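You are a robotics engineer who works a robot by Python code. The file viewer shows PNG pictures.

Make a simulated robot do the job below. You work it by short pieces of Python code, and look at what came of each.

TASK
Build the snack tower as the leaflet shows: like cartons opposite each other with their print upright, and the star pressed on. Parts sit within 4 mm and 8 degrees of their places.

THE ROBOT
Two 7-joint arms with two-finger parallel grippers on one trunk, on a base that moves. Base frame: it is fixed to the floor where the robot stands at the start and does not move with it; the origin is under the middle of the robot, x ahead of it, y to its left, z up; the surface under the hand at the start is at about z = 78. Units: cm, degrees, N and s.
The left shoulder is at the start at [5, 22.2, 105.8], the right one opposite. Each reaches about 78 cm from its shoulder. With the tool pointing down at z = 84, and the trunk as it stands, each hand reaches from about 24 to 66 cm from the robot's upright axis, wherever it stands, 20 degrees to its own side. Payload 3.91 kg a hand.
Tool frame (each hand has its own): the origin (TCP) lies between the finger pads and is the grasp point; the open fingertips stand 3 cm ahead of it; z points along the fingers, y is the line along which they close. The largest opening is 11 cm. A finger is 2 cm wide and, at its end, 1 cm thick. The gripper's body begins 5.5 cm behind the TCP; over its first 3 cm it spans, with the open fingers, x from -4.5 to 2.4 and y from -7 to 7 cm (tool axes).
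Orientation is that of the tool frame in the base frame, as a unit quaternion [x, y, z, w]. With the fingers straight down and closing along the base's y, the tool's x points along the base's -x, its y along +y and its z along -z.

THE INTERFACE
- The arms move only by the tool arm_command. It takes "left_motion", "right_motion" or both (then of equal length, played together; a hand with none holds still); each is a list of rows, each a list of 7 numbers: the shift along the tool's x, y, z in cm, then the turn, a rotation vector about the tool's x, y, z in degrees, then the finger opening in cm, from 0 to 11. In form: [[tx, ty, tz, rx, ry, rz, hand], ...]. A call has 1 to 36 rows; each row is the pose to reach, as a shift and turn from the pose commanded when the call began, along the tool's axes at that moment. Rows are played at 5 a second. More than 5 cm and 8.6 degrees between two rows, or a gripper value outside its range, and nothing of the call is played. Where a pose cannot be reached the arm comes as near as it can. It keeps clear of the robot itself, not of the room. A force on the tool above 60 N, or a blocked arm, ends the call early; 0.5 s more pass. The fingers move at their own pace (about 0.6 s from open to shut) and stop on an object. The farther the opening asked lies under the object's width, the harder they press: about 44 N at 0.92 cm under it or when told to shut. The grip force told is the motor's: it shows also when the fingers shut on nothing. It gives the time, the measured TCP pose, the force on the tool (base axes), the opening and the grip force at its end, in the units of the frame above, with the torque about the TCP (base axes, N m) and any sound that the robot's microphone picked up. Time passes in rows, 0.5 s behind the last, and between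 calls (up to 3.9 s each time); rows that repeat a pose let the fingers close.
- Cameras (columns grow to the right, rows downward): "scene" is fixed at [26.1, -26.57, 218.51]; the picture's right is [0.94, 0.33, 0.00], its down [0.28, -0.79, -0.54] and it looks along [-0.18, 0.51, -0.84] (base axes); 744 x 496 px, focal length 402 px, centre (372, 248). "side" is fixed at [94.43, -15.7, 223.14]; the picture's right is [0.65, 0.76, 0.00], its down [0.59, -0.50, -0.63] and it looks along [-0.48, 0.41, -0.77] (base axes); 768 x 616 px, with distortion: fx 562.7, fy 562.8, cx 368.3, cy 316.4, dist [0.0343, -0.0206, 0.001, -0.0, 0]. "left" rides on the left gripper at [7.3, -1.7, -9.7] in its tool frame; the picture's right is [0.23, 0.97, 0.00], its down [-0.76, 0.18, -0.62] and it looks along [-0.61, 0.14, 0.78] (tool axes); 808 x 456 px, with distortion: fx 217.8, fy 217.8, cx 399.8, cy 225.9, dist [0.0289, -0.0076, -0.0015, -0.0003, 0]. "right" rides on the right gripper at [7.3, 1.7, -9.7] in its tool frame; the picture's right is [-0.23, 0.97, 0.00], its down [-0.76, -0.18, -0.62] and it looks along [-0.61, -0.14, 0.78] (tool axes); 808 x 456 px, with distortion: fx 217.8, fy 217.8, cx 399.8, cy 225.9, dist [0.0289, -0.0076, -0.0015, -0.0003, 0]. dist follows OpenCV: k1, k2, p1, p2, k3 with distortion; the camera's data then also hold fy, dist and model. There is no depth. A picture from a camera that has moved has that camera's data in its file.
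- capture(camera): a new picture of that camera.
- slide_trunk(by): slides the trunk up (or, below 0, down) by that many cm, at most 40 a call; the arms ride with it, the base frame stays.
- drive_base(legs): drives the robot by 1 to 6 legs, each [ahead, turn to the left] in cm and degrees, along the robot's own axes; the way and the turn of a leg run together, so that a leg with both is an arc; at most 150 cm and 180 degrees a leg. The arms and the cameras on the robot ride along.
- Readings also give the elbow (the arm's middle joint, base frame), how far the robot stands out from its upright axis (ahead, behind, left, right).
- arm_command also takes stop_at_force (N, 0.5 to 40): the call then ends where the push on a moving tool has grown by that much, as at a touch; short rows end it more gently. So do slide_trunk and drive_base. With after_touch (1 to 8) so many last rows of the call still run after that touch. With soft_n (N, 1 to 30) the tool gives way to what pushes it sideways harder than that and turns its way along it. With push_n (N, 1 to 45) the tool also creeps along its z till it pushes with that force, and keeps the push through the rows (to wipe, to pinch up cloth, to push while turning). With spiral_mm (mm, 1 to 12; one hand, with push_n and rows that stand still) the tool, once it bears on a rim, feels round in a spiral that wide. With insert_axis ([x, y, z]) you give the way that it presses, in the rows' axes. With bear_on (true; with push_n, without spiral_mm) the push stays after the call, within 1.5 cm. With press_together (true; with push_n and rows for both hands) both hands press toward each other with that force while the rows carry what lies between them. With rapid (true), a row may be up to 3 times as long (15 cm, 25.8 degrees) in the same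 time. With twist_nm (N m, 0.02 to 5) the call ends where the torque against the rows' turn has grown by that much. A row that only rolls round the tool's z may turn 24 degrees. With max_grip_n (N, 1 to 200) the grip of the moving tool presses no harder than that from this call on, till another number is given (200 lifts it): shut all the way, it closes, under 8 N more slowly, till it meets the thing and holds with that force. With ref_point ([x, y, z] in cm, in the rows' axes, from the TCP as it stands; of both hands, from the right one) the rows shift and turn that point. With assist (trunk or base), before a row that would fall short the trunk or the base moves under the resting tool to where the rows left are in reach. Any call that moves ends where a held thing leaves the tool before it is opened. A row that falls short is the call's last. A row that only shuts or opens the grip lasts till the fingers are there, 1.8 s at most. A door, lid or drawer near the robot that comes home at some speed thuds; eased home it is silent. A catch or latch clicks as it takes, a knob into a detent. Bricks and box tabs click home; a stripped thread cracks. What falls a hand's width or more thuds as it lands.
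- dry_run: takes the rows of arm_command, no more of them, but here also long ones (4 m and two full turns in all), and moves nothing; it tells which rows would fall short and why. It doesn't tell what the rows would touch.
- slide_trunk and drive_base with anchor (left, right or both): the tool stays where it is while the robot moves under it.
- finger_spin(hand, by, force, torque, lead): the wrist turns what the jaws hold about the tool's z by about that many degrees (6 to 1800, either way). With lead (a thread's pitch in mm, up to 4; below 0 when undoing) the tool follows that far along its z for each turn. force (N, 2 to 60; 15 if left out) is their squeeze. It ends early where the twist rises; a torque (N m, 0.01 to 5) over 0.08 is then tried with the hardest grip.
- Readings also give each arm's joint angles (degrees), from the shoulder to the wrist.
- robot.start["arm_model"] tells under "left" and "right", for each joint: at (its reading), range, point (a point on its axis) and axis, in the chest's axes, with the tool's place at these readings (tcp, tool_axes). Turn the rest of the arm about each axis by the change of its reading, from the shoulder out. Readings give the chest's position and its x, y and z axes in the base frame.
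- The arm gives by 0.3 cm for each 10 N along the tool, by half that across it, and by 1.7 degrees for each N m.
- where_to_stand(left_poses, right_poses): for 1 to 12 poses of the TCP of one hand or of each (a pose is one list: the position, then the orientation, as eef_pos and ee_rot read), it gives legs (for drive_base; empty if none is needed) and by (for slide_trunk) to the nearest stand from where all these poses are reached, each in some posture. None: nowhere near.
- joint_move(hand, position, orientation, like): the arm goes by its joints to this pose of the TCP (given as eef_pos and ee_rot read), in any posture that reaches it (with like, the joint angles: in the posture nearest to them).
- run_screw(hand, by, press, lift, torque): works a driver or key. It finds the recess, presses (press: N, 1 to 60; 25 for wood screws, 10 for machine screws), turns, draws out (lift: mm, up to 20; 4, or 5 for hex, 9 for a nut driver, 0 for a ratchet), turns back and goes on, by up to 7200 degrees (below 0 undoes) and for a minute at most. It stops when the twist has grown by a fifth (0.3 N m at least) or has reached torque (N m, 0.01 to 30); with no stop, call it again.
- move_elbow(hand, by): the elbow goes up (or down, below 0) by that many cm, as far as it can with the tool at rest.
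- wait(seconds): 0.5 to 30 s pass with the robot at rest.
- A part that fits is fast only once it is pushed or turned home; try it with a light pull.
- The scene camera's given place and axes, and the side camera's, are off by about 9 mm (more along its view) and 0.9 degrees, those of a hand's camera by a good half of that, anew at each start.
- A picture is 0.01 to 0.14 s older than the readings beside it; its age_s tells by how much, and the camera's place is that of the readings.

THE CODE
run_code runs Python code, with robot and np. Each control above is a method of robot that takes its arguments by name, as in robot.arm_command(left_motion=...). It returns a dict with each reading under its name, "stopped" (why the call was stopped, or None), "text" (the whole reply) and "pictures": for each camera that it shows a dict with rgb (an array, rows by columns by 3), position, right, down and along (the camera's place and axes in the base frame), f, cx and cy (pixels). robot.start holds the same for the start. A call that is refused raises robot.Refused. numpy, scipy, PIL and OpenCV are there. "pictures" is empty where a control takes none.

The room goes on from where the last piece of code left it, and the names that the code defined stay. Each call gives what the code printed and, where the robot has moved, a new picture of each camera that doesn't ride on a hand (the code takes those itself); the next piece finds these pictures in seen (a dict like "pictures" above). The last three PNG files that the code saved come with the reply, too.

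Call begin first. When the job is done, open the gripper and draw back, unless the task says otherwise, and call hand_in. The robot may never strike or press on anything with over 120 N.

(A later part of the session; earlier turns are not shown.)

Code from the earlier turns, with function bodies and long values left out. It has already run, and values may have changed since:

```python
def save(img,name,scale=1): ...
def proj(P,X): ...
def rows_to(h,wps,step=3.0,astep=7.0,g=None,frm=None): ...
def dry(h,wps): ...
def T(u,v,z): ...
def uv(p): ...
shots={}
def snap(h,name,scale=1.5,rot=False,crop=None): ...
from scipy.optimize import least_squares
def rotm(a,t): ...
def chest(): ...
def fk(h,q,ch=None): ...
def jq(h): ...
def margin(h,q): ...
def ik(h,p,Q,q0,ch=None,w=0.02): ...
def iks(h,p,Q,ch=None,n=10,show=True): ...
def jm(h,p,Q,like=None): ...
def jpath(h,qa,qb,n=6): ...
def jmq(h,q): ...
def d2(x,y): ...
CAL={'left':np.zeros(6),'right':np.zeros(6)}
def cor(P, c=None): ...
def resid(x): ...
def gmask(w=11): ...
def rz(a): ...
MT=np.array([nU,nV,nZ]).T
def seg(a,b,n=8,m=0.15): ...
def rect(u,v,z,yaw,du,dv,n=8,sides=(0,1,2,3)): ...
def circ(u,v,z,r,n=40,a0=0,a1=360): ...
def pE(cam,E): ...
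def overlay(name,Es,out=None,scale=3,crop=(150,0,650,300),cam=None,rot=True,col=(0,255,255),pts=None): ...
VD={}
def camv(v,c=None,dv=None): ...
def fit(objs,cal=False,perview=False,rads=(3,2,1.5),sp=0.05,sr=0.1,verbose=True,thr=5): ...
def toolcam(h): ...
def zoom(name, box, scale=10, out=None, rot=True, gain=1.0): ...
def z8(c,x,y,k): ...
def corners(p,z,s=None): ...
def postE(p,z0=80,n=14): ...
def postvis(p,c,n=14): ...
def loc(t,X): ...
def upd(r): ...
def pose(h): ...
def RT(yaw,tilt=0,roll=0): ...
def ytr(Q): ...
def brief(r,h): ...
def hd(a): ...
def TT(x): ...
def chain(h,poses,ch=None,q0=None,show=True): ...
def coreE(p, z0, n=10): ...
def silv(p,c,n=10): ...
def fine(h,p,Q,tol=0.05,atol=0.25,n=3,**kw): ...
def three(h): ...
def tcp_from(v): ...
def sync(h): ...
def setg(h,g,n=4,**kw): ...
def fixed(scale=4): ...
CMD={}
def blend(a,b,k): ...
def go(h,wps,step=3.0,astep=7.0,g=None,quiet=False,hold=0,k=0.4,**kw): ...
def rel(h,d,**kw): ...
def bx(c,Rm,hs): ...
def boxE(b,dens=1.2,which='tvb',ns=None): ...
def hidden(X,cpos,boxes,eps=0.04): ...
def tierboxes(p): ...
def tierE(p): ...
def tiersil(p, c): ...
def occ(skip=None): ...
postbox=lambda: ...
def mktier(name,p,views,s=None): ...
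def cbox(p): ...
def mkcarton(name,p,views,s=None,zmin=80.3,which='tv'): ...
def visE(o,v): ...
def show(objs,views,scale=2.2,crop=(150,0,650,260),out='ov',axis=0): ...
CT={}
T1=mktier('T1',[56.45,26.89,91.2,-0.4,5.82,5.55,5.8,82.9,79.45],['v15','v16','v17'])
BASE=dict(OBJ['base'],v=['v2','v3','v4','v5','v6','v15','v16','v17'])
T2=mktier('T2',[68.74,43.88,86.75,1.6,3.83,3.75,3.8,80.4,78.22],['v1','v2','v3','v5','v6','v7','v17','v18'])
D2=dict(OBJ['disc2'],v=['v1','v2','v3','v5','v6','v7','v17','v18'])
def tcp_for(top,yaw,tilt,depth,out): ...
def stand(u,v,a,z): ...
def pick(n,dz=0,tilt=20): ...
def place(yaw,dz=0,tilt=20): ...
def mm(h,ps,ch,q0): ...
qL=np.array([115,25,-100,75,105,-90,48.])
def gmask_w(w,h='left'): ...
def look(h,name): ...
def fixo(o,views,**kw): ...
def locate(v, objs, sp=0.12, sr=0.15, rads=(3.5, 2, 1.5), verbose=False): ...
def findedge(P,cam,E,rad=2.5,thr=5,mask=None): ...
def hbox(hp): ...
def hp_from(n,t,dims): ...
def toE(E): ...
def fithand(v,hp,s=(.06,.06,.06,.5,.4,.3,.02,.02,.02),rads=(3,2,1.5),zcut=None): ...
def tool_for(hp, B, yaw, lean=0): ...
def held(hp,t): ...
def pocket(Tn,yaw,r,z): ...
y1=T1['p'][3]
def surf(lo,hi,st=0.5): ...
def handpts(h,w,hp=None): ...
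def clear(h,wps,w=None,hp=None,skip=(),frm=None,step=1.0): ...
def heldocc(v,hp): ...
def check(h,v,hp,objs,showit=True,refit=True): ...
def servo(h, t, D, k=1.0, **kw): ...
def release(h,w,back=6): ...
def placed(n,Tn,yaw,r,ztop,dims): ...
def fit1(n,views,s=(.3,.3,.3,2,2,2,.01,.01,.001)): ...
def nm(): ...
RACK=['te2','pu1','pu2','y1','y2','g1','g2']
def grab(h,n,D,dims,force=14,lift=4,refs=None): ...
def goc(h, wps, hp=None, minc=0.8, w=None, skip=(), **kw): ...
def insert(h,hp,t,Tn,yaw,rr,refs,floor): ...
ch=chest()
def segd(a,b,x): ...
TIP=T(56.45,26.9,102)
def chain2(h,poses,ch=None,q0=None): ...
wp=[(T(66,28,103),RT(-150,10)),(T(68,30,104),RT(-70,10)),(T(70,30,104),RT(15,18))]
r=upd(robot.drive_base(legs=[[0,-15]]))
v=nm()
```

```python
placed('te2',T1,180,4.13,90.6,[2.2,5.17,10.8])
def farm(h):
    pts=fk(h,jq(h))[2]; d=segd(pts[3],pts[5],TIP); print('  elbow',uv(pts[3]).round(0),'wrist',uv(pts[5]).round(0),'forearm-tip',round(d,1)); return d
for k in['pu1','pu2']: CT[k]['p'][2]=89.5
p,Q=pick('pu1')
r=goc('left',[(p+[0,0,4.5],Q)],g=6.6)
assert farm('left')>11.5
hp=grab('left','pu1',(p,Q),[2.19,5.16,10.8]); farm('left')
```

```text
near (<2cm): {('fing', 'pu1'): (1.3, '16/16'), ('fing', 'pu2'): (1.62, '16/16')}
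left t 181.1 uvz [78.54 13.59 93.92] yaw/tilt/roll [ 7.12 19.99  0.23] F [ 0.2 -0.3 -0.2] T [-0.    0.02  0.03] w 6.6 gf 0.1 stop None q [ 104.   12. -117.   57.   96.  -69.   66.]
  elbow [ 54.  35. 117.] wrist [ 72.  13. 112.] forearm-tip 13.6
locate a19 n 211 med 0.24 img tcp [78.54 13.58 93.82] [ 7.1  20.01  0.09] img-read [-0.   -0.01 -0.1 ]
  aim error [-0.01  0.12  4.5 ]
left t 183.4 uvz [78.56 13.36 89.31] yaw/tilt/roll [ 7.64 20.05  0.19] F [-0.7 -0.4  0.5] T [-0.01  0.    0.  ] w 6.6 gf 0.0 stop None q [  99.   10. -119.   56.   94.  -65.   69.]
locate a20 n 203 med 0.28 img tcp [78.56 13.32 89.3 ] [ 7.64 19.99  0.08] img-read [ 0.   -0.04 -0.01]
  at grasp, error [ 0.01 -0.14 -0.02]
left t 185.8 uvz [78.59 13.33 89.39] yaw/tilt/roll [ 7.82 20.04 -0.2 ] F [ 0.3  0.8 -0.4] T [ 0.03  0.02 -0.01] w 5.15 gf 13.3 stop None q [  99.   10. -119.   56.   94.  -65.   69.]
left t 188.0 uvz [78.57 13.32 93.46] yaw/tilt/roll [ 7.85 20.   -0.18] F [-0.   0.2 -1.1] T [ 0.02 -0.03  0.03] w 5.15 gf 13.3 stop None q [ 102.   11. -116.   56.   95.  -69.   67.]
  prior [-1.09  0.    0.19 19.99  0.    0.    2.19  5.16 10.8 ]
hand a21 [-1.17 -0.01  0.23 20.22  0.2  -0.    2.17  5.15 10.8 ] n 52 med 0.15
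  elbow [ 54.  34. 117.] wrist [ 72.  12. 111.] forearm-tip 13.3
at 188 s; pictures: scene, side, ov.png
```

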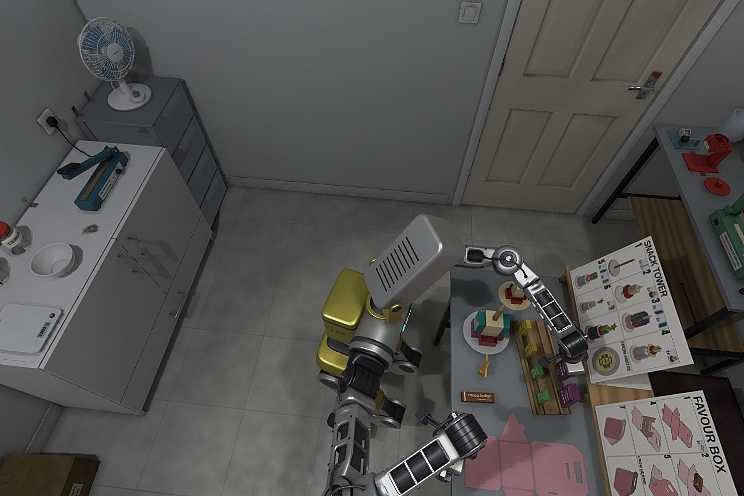

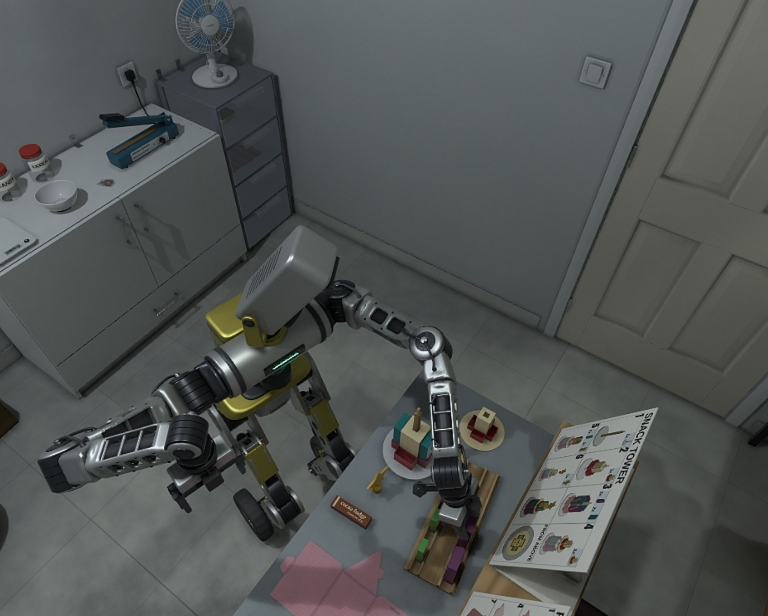

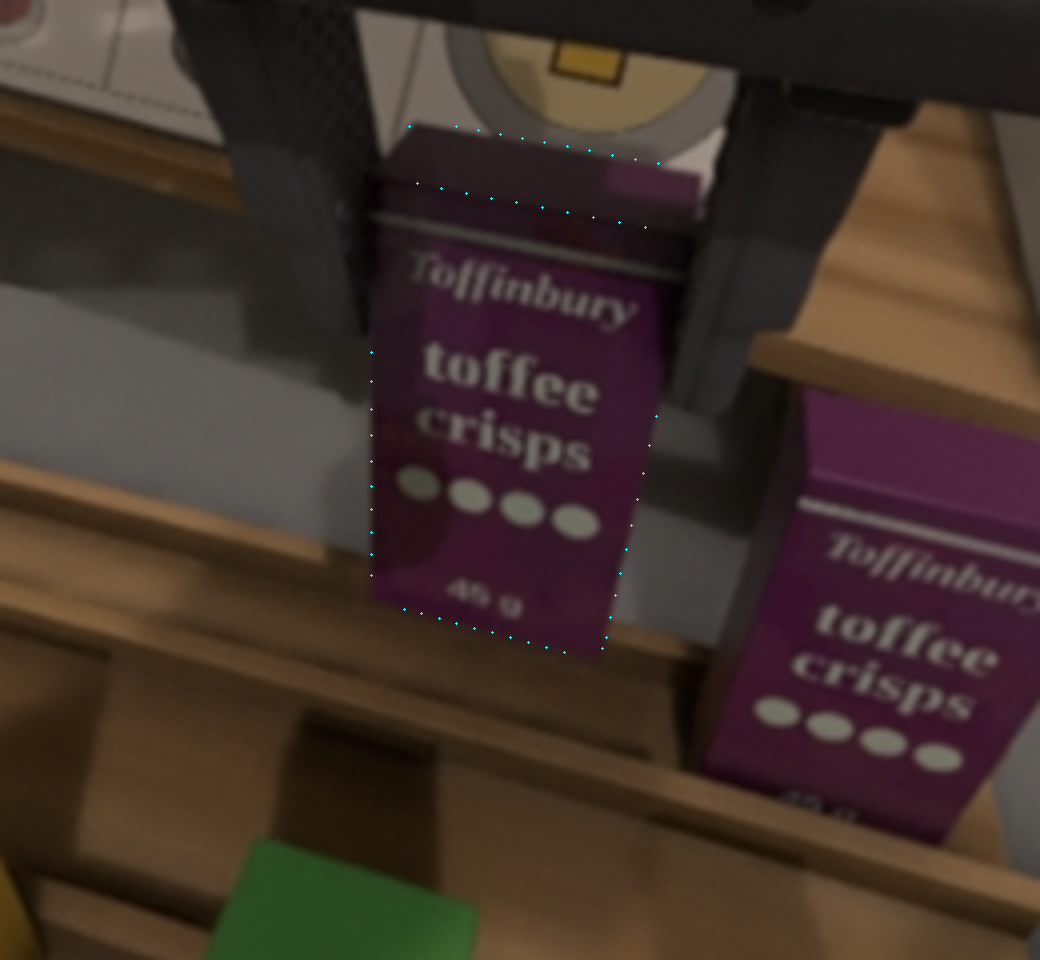

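```python
wp=[tool_for(hp,[79.4,13.6,90],7.5),tool_for(hp,[72,32,90],-30),tool_for(hp,[58,36,89.5],-90),tool_for(hp,pocket(T1,-90,5,84.5),y1-90)]
r=goc('left',wp,hp=hp,step=2)
refs=[T1,BASE]
t,hp2,B,e=check('left',nm(),hp,refs+[CT['te1'],CT['te2']]); print(pocket(T1,-90,5,84.5))
```

```text
near (<2cm): {('held', 'T1'): (1.0, '52/52'), ('held', 'te2'): (1.41, '52/52'), ('fing', 'T1'): (1.84, '52/52'), ('held', 'te1'): (1.42, '52/52')}
left t 195.5 uvz [56.56 33.14 95.09] yaw/tilt/roll [-90.31  20.11  -0.39] F [ 0.4 -0.7 -0.7] T [ 0.02 -0.    0.02] w 5.15 gf 13.5 stop None q [ 117.   76. -116.  122.  107.  -71.  -34.]
locate a22 n 68 med 0.15 img tcp [56.47 33.02 95.12] [-90.39  20.14  -0.24] img-read [-0.09 -0.11  0.04]
hand a22 [-1.13 -0.01  0.24 20.46  0.22 -0.01  2.17  5.15 10.8 ] n 50 med 0.17
  held bottom [56.45 31.94 84.49] yaw/lean/roll [-90.49  -0.32  -0.  ]
[56.52 31.93 84.5 ]
at 196 s; pictures: scene, side, ov.png
```

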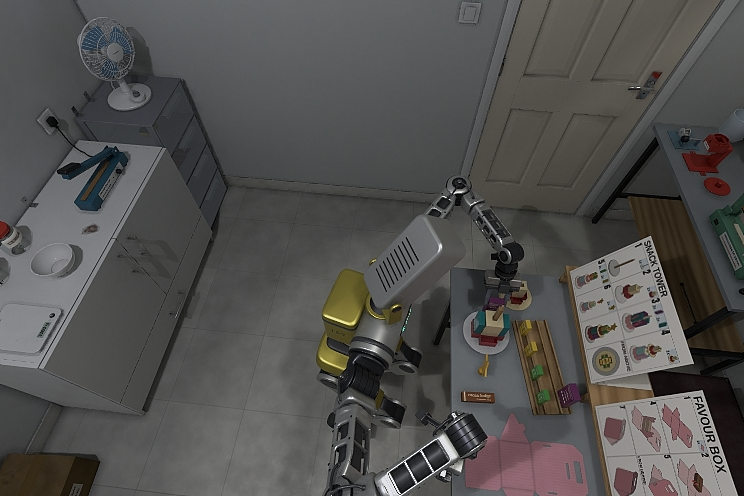

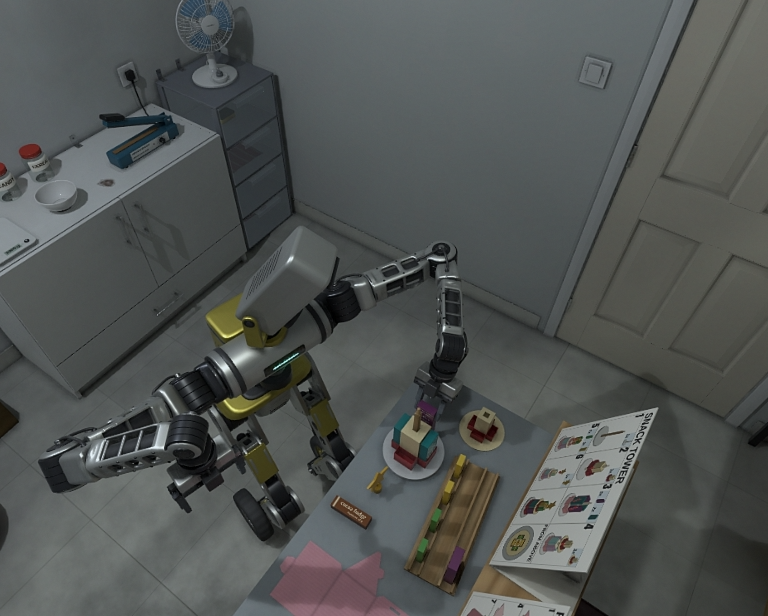

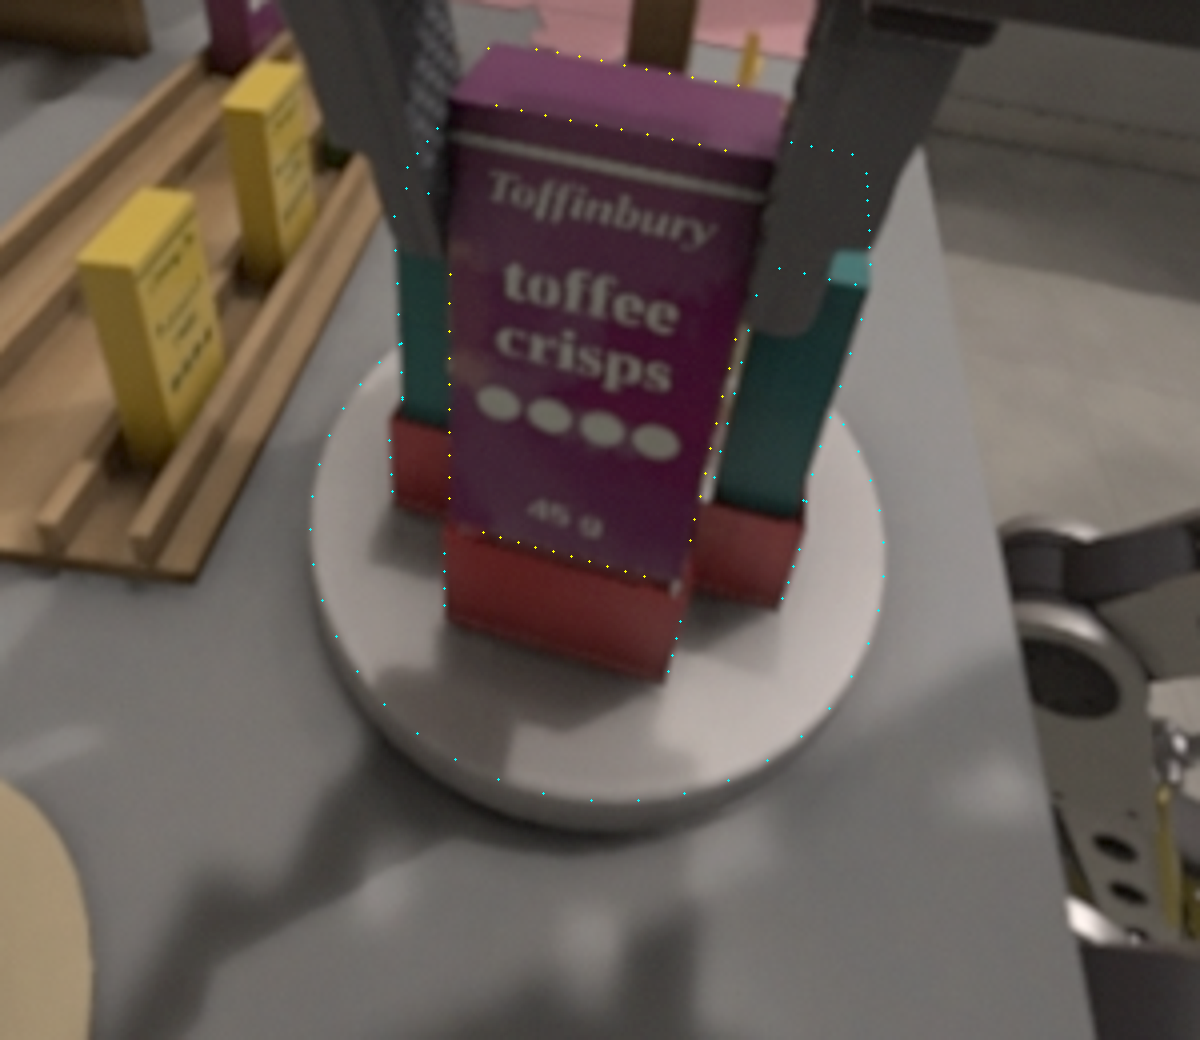

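```python
B=insert('left',hp,t,T1,-90,4.12,[T1,BASE],79.75)
```

```text
left t 197.3 uvz [56.52 32.5  94.18] yaw/tilt/roll [-90.72  20.64  -0.29] F [-0.3 -0.8 -0.4] T [ 0.03 -0.04 -0.04] w 5.15 gf 13.2 stop None q [ 115.   75. -116.  122.  106.  -68.  -34.]
locate a23 n 52 med 0.15 img tcp [56.47 32.32 94.15] [-90.71  20.65  -0.23] img-read [-0.04 -0.18 -0.03]
hand a23 [-1.13 -0.02  0.24 20.19  0.16  0.01  2.17  5.16 10.8 ] n 50 med 0.26
  held bottom [56.43 31.09 83.53] yaw/lean/roll [-90.77   0.46  -0.05]
  off (in,left,up) [-0.04 -0.08 -0.06]
left t 198.3 uvz [56.67 32.47 94.25] yaw/tilt/roll [-90.74  20.61  -0.27] F [ 0.5 -0.2 -0.3] T [ 0.03 -0.02  0.01] w 5.15 gf 13.3 stop None q [ 115.   75. -116.  122.  106.  -68.  -34.]
locate a24 n 54 med 0.14 img tcp [56.59 32.32 94.25] [-90.78  20.58  -0.24] img-read [-0.08 -0.14 -0.  ]
hand a24 [-1.14 -0.    0.25 20.21  0.24 -0.05  2.17  5.15 10.8 ] n 43 med 0.17
  held bottom [56.57 31.1  83.62] yaw/lean/roll [-90.91   0.38   0.02]
  off (in,left,up) [-0.05  0.07  0.03]
left t 201.3 uvz [56.56 32.4  92.91] yaw/tilt/roll [-90.76  20.65  -0.29] F [-0.4 -0.1 -1.4] T [-0.01  0.02 -0.01] w 5.15 gf 13.2 stop None q [ 114.   75. -116.  122.  105.  -66.  -34.]
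left t 206.2 uvz [56.61 32.42 90.45] yaw/tilt/roll [-90.69  20.61  -0.3 ] F [-0.7  1.6  1. ] T [ 0.03 -0.04  0.01] w 5.15 gf 13.6 stop stopped in row 22 (left hand): the force on the tool changed by as much as was asked; the commanded pose now lies on the row's line, as far along as the tool got q [ 110.   75. -118.  122.  102.  -63.  -34.]
    ["stopped in row 22 (left hand): the force on the tool changed by as much as was asked; the commanded pose now lies on the row's line, as far along as the tool got"]
locate a25 n 64 med 0.15 img tcp [56.58 32.29 90.43] [-90.7  20.6  -0.2] img-read [-0.03 -0.12 -0.02]
  held bottom [56.55 31.04 79.83] yaw/lean/roll [-90.77   0.38   0.02]
at 206 s; pictures: scene, side, ov.png
```

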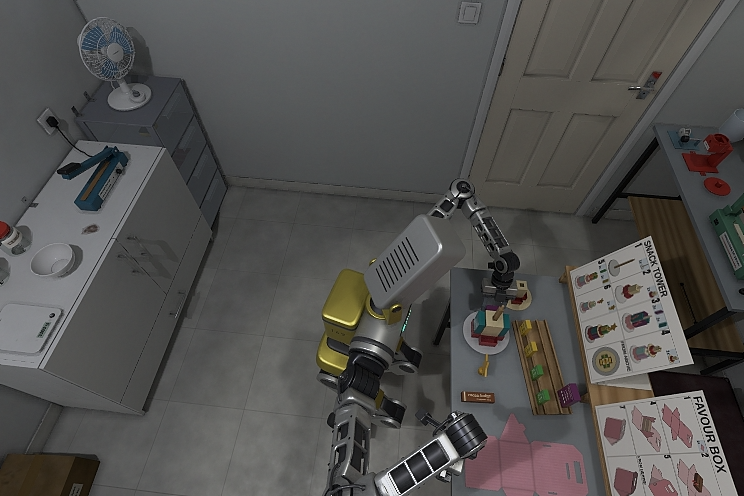

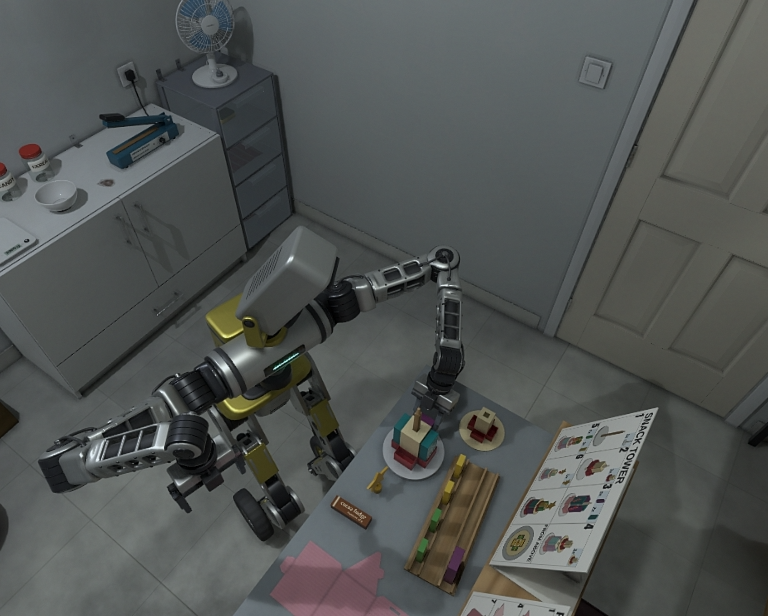

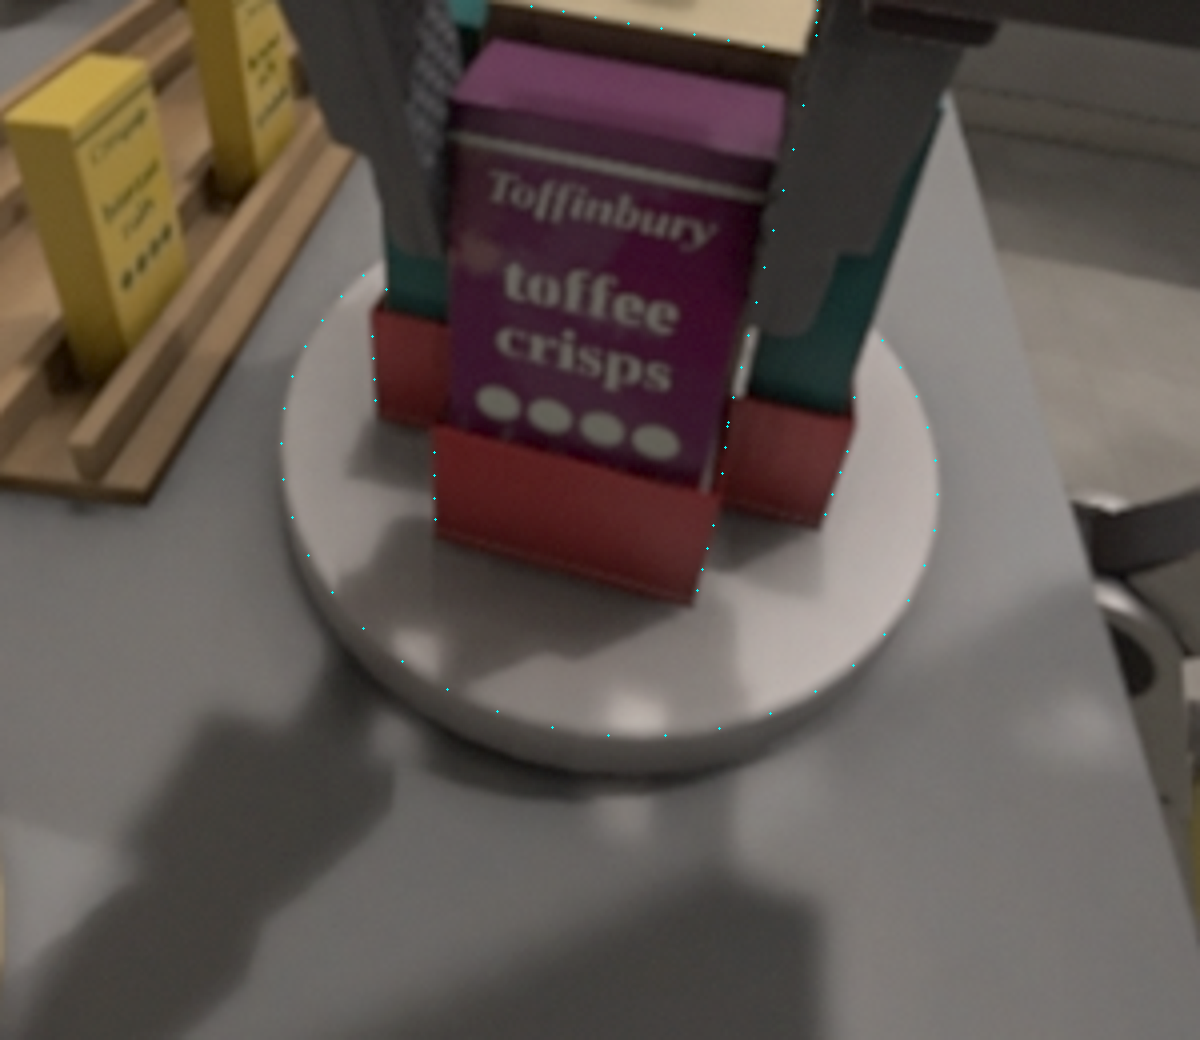

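```python
r=release('left',6.2)
placed('pu1',T1,-90,4.13,90.6,[2.2,5.17,10.8])
v=nm();P=look('left',v); t=locate(v,[T1,BASE]); VA=[v]
overlay(v,[visE(o,v) for o in[T1,CT['te2'],CT['te1'],CT['pu1']]],cam=camv(v),scale=4,crop=(250,0,550,260),out='ov')
r=goc('left',[(T(60,46,104),RT(-90,20))])
v=nm();P=look('left',v); t=locate(v,[T1,BASE]); VA+=[v]
print(jq('right'))
qa=jq('right'); q1=np.array([112,35,-95,85,-60,5,-129.]); q2=np.array([112,35,-95,85,100,-5,31.]); q3=np.array([118,28,-100,80,100,-85,25.])
jpath('right',qa,q1,4);print();jpath('right',q1,q2,3);print();jpath('right',q2,q3,4)
```

```text
left t 207.4 uvz [56.6  32.41 90.45] yaw/tilt/roll [-90.73  20.6   -0.28] F [-0.5  0.1  0.6] T [ 0.01 -0.    0.  ] w 6.13 gf 0.0 stop None q [ 110.   75. -118.  122.  102.  -63.  -34.]
left t 210.2 uvz [56.68 34.62 96.01] yaw/tilt/roll [-90.7   20.55  -0.24] F [0.4 0.3 0.1] T [ 0.03  0.   -0.03] w 6.13 gf 0.1 stop None q [ 115.   79. -112.  121.  108.  -74.  -37.]
locate a26 n 89 med 0.14 img tcp [56.7  34.48 95.99] [-90.71  20.5   -0.23] img-read [ 0.02 -0.14 -0.02]
near (<2cm): {}
left t 211.7 uvz [ 60.12  46.03 103.82] yaw/tilt/roll [-90.36  20.33   0.2 ] F [ 1.2 -0.6  0.9] T [-0.02  0.   -0.01] w 6.13 gf 0.1 stop None q [ 121.   86. -102.  102.  114.  -96.  -55.]
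locate a27 n 85 med 0.09 img tcp [ 60.12  45.92 103.86] [-90.42  20.27   0.28] img-read [-0.01 -0.11  0.04]
[ 150.8   63.9 -108.2  109.6  -51.6  115.3 -129.2]
  [ 151.   64. -108.  110.  -52.  115. -129.] tcp [ 37. -19. 118.] z [ 0.  0. -1.] elb [ 15. -32. 123.]
  [ 138.   54. -104.  101.  -54.   79. -129.] tcp [ 51. -11. 119.] z [ 0.39  0.34 -0.86] elb [ 21. -31. 125.]
  [ 125.   45.  -99.   93.  -57.   42. -129.] tcp [ 64.  -3. 122.] z [ 0.67  0.58 -0.46] elb [ 27. -29. 123.]
  [ 112.   35.  -95.   85.  -60.    5. -129.] tcp [ 72.   1. 127.] z [0.79 0.61 0.07] elb [ 33. -26. 120.]

  [ 112.   35.  -95.   85.  -60.    5. -129.] tcp [ 72.   1. 127.] z [0.79 0.61 0.07] elb [ 33. -26. 120.]
  [112.  35. -95.  85.  20.   0. -49.] tcp [ 72.   0. 128.] z [0.8  0.58 0.16] elb [ 33. -26. 120.]
  [112.  35. -95.  85. 100.  -5.  31.] tcp [ 72.   0. 127.] z [0.81 0.58 0.07] elb [ 33. -26. 120.]

  [112.  35. -95.  85. 100.  -5.  31.] tcp [ 72.   0. 127.] z [0.81 0.58 0.07] elb [ 33. -26. 120.]
  [114.  33. -97.  83. 100. -32.  29.] tcp [ 72.  -1. 119.] z [ 0.79  0.48 -0.38] elb [ 34. -25. 121.]
  [116.  30. -98.  82. 100. -58.  27.] tcp [ 69.  -4. 113.] z [ 0.61  0.25 -0.75] elb [ 34. -24. 122.]
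  [ 118.   28. -100.   80.  100.  -85.   25.] tcp [ 64.  -9. 110.] z [ 0.31 -0.06 -0.95] elb [ 34. -23. 123.]
at 212 s; pictures: scene, side, ov.png
```

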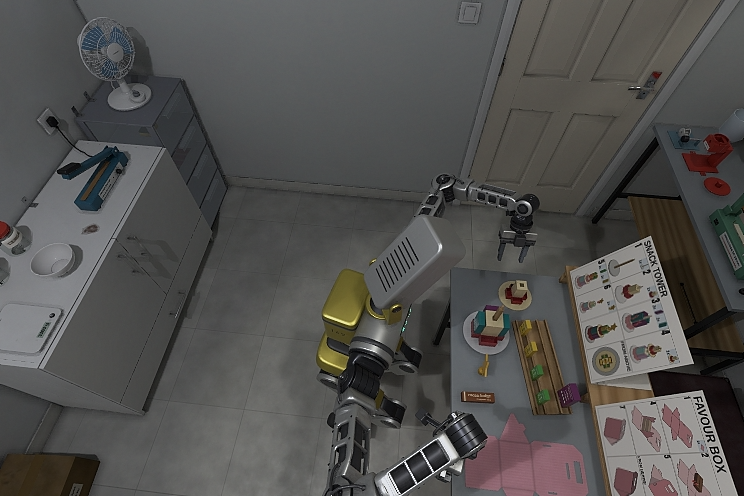

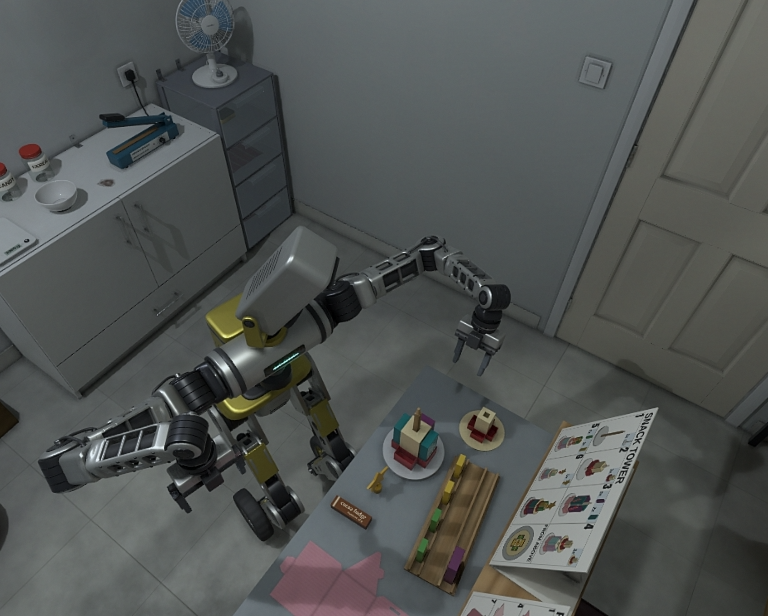

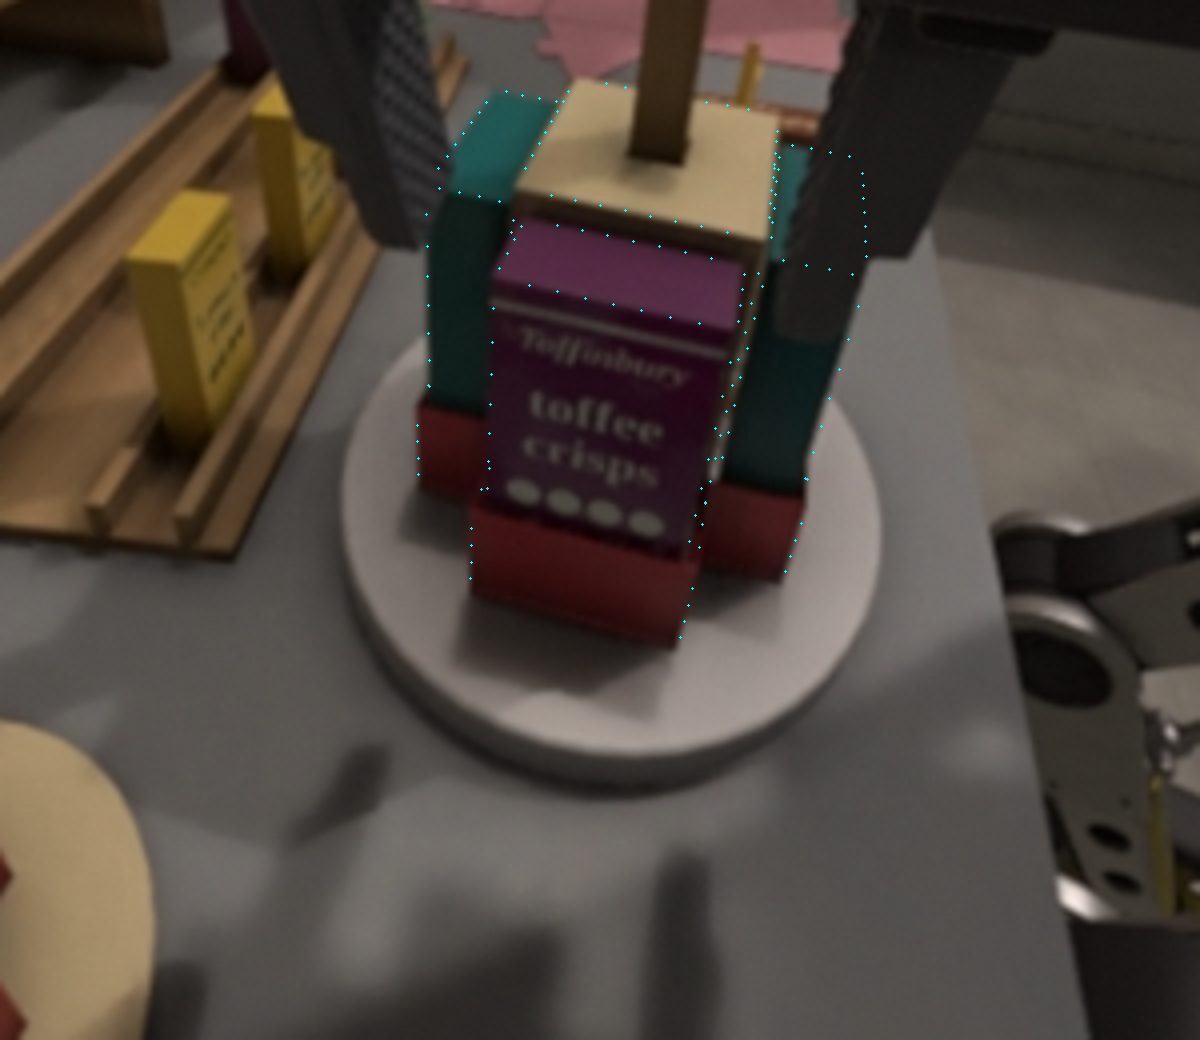

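```python
q1=np.array([112,35,-95,85,-60,20,-129.]); q2=np.array([112,35,-95,85,100,-20,31.]); q3=np.array([122,28,-100,80,100,-88,25.])
for q in(q1,q2,q3): r=jmq('right',q)
CMD.clear()
assert jq('right')[5]<0 and pose('right')[0][2]>108
r=upd(robot.drive_base(legs=[[0,15]])); CMD.clear(); brief(r,'right'); brief(r,'left'); print(r['robot x, y, heading'])
```

```text
right t 214.4 uvz [ 71.15   1.19 122.02] yaw/tilt/roll [-43.95  25.65  78.19] F [ 0.1 -0.8  0.3] T [-0.02  0.01  0.01] w 11.0 gf 0.2 stop None q [ 111.   35.  -94.   85.  -61.   21. -128.]
   q [ 111.2   35.1  -93.8   85.1  -61.3   20.9 -128.2]
right t 218.5 uvz [ 72.44  -0.6  121.9 ] yaw/tilt/roll [-33.41  63.98  65.11] F [0.4 0.7 0.3] T [-0.01 -0.05  0.01] w 11.0 gf 0.1 stop None q [112.  35. -94.  85. 100. -20.  31.]
   q [111.6  35.2 -94.2  85.3  99.5 -20.5  31.4]
right t 220.6 uvz [ 63.15  -9.21 113.15] yaw/tilt/roll [ 13.13  18.41 -10.26] F [-0.5 -0.7 -0.3] T [-0.01  0.   -0.02] w 11.0 gf 0.0 stop None q [ 123.   28. -101.   81.  101.  -87.   25.]
   q [ 122.8   28.2 -100.9   80.6  100.6  -87.3   25.2]
right t 222.2 uvz [ 68.22   3.92 113.07] yaw/tilt/roll [ 27.63  18.47 -10.16] F [-0.8  0.3  0.6] T [-0.01  0.01 -0.01] w 11.0 gf 0.1 stop None q [ 123.   28. -101.   81.  101.  -87.   25.]
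left t 222.2 uvz [ 51.54  56.6  103.77] yaw/tilt/roll [-75.81  20.17   0.18] F [-0.7  1.   1.1] T [ 0.03 -0.03  0.  ] w 6.13 gf 0.1 stop None q [ 121.   86. -102.  102.  114.  -97.  -55.]
[9.88, 20.17, 14.3]
at 222 s; pictures: scene, side
```

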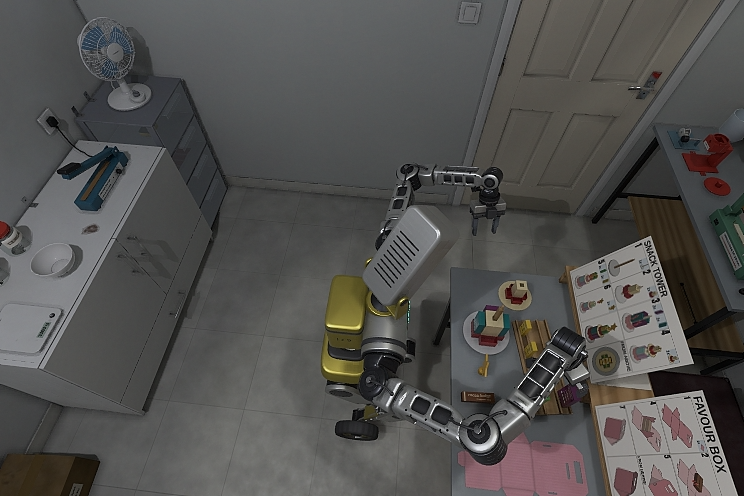

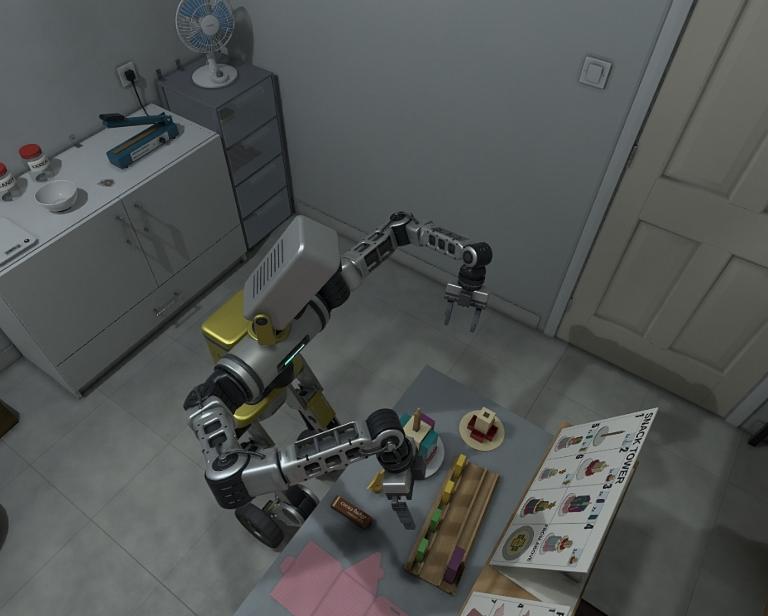

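```python
RV=[]
for w_ in[(T(67,15,104),RT(10,5)),(T(56,14,103),RT(0,0)),(T(57,15,101),RT(90,20)),(T(56,4,97),RT(80,45)),(T(66,13,99),RT(45,30)),(T(76,6,98),RT(7.5,20))]:
    r=goc('right',[w_],minc=1.9); v=nm(); look('right',v); RV.append(v)
KN=lambda:dict(T1=T1,BASE=BASE,T2=T2,D2=D2,**CT)
ims=[overlay(v,[visE(o,v) for o in KN().values()],out=False,scale=1.6) for v in RV]
save(np.vstack([np.hstack(ims[i:i+2]) for i in(0,2,4)]),'ov.png');print(RV)
```

```text
near (<2cm): {}
right t 223.7 uvz [ 67.16  15.03 104.  ] yaw/tilt/roll [10.01  4.94 -0.06] F [ 0.2 -0.  -0.6] T [-0.01  0.    0.01] w 11.0 gf 0.1 stop None q [ 112.   10. -101.   66.  109.  -88.   45.]
near (<2cm): {}
right t 224.9 uvz [ 55.95  13.82 103.07] yaw/tilt/roll [-0.06  0.33 -0.14] F [-0.1 -0.3  0.9] T [-0.02  0.04  0.01] w 11.0 gf 0.1 stop None q [ 116.   20. -100.   96.  114.  -87.   73.]
near (<2cm): {}
right t 228.2 uvz [ 57.01  14.98 100.99] yaw/tilt/roll [89.95 20.24  0.3 ] F [0.5 0.5 0.3] T [0.   0.01 0.  ] w 11.0 gf 0.1 stop None q [100.  30. -88. 101. 107. -76. -19.]
near (<2cm): {}
right t 229.6 uvz [55.85  3.92 97.1 ] yaw/tilt/roll [80.24 44.96 -0.06] F [-0.6 -0.5  0. ] T [ 0.02  0.   -0.02] w 11.0 gf 0.0 stop None q [ 83.  64. -83. 117. 112. -53. -36.]
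near (<2cm): {}
right t 231.3 uvz [65.95 13.03 98.95] yaw/tilt/roll [45.03 29.93 -0.21] F [-0.8  0.3  0.2] T [-0.02 -0.03  0.  ] w 11.0 gf 0.1 stop None q [ 98.  32. -92.  98.  86. -64.  24.]
near (<2cm): {}
right t 232.9 uvz [75.99  5.95 97.9 ] yaw/tilt/roll [ 7.62 19.91  0.21] F [ 0.1 -0.2  0.4] T [ 0.01 -0.01  0.05] w 11.0 gf 0.0 stop None q [100.  22. -96.  66.  87. -75.  39.]
Traceback (most recent call last):
  File "code59", line 6, in <module>
    ims=[overlay(v,[visE(o,v) for o in KN().values()],out=False,scale=1.6) for v in RV]
         ~~~~~~~^^^^^^^^^^^^^^^^^^^^^^^^^^^^^^^^^^^^^^^^^^^^^^^^^^^^^^^^^^
  File "code17", line 43, in overlay
    for q in pE(cam,np.atleast_2d(E)):
             ~~^^^^^^^^^^^^^^^^^^^^^^
  File "code17", line 20, in pE
    X=E[:,:3]@MT.T; return proj(cam,X)
                           ~~~~^^^^^^^
  File "code2", line 20, in proj
    p,_=cv2.projectPoints(Xc,np.zeros(3),np.zeros(3),K,d); return p[:,0]
                                                                  ~^^^^^
TypeError: 'NoneType' object is not subscriptable
at 233 s; pictures: scene, side
```

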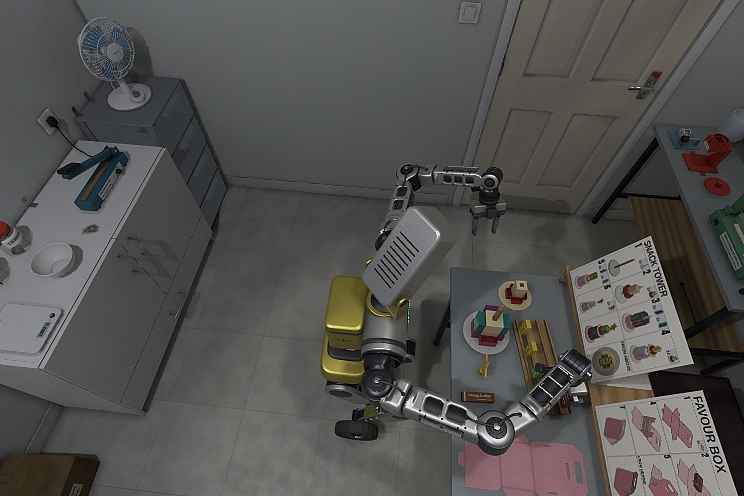

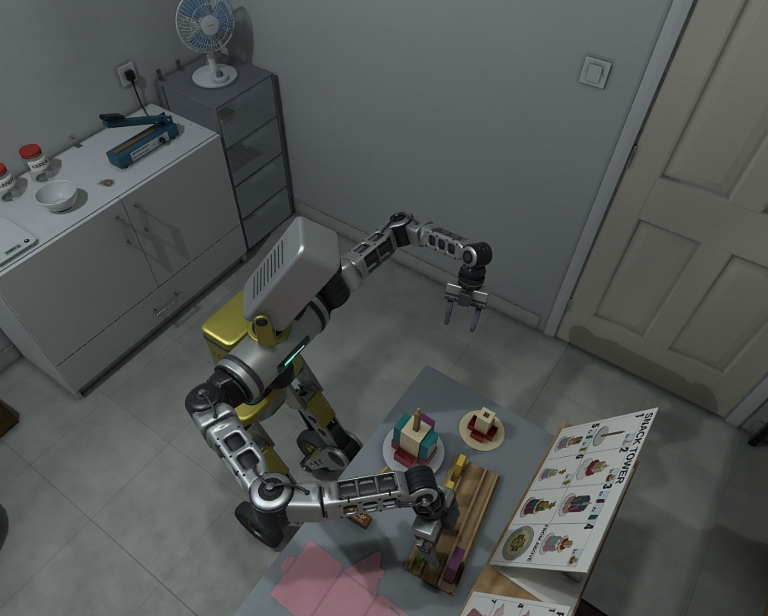

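```python
def pE(cam,E):
    if len(E)==0: return np.zeros((0,2))
    X=E[:,:3]@MT.T; return proj(cam,X)
def calib(h,views,rads=(8,5,3,2,1.5)):
    Es={v:np.vstack([visE(o,v) for o in KN().values()]) for v in views}
    x=np.r_[CAL[h],np.zeros(6*len(views))]
    for rad in rads:
        M={}
        for j,v in enumerate(views):
            q,nn,ok=findedge(shots[v],camv(v,x[:6],x[6+6*j:][:6]),Es[v],rad,thr=4,mask=shots[v]['mask']); M[v]=(q[ok],nn[ok],Es[v][ok])
        sc=max(0.4,rad/4)
        def f(x):
            o=np.concatenate([((pE(camv(v,x[:6],x[6+6*j:][:6]),M[v][2])-M[v][0])*M[v][1]).sum(1) for j,v in enumerate(views)])
            return np.r_[np.sign(o)*sc*np.sqrt(np.log1p((o/sc)**2)),x[:6]/np.array([.4,.4,.8,.5,.5,.5])*.3,(x[6:].reshape(-1,6)/np.array([.07]*3+[.1]*3)).ravel()*0.8]
        s=least_squares(f,x,max_nfev=15); x=s.x; print(rad,x[:6],np.median(np.abs(s.fun[:-len(x)])).round(2),len(s.fun))
    CAL[h]=x[:6].copy()
    for j,v in enumerate(views): VD[v]=x[6+6*j:][:6].copy(); print(v,VD[v])
calib('right',RV); print(toolcam('right')['position'])
ims=[overlay(v,[visE(o,v) for o in KN().values()],out=False,scale=1.6,cam=camv(v)) for v in RV]
save(np.vstack([np.hstack(ims[i:i+2]) for i in(0,2,4)]),'ov.png');print(RV)
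```

```text
code17:37: RuntimeWarning: invalid value encountered in cast
  if mask is not None: ok&=mask[np.clip(p[:,1].round().astype(int),0,hh-1),np.clip(p[:,0].round().astype(int),0,ww-1)]==0
8 [ 0.3   0.2   0.   -0.11  0.25  0.22] 0.52 2294
5 [ 0.3   0.2   0.02 -0.11  0.26  0.22] 0.36 2301
3 [ 0.3   0.19  0.03 -0.1   0.25  0.24] 0.29 2230
2 [ 0.3   0.2   0.03 -0.09  0.25  0.24] 0.26 2203
1.5 [ 0.3   0.21  0.04 -0.06  0.25  0.25] 0.24 2175
a28 [-0.04 -0.1  -0.06  0.04 -0.06 -0.04]
a29 [-0.    0.04  0.05 -0.11  0.06  0.08]
a30 [ 0.06 -0.01  0.02  0.04  0.01  0.01]
a31 [-0.01  0.09  0.06 -0.04  0.05 -0.04]
a32 [ 0.04  0.01 -0.03  0.05 -0.01 -0.01]
a33 [-0.04 -0.03 -0.04  0.04 -0.05  0.01]
[ 7.06  1.96 -9.79]
['a28', 'a29', 'a30', 'a31', 'a32', 'a33']
at 233 s; pictures: ov.png
```

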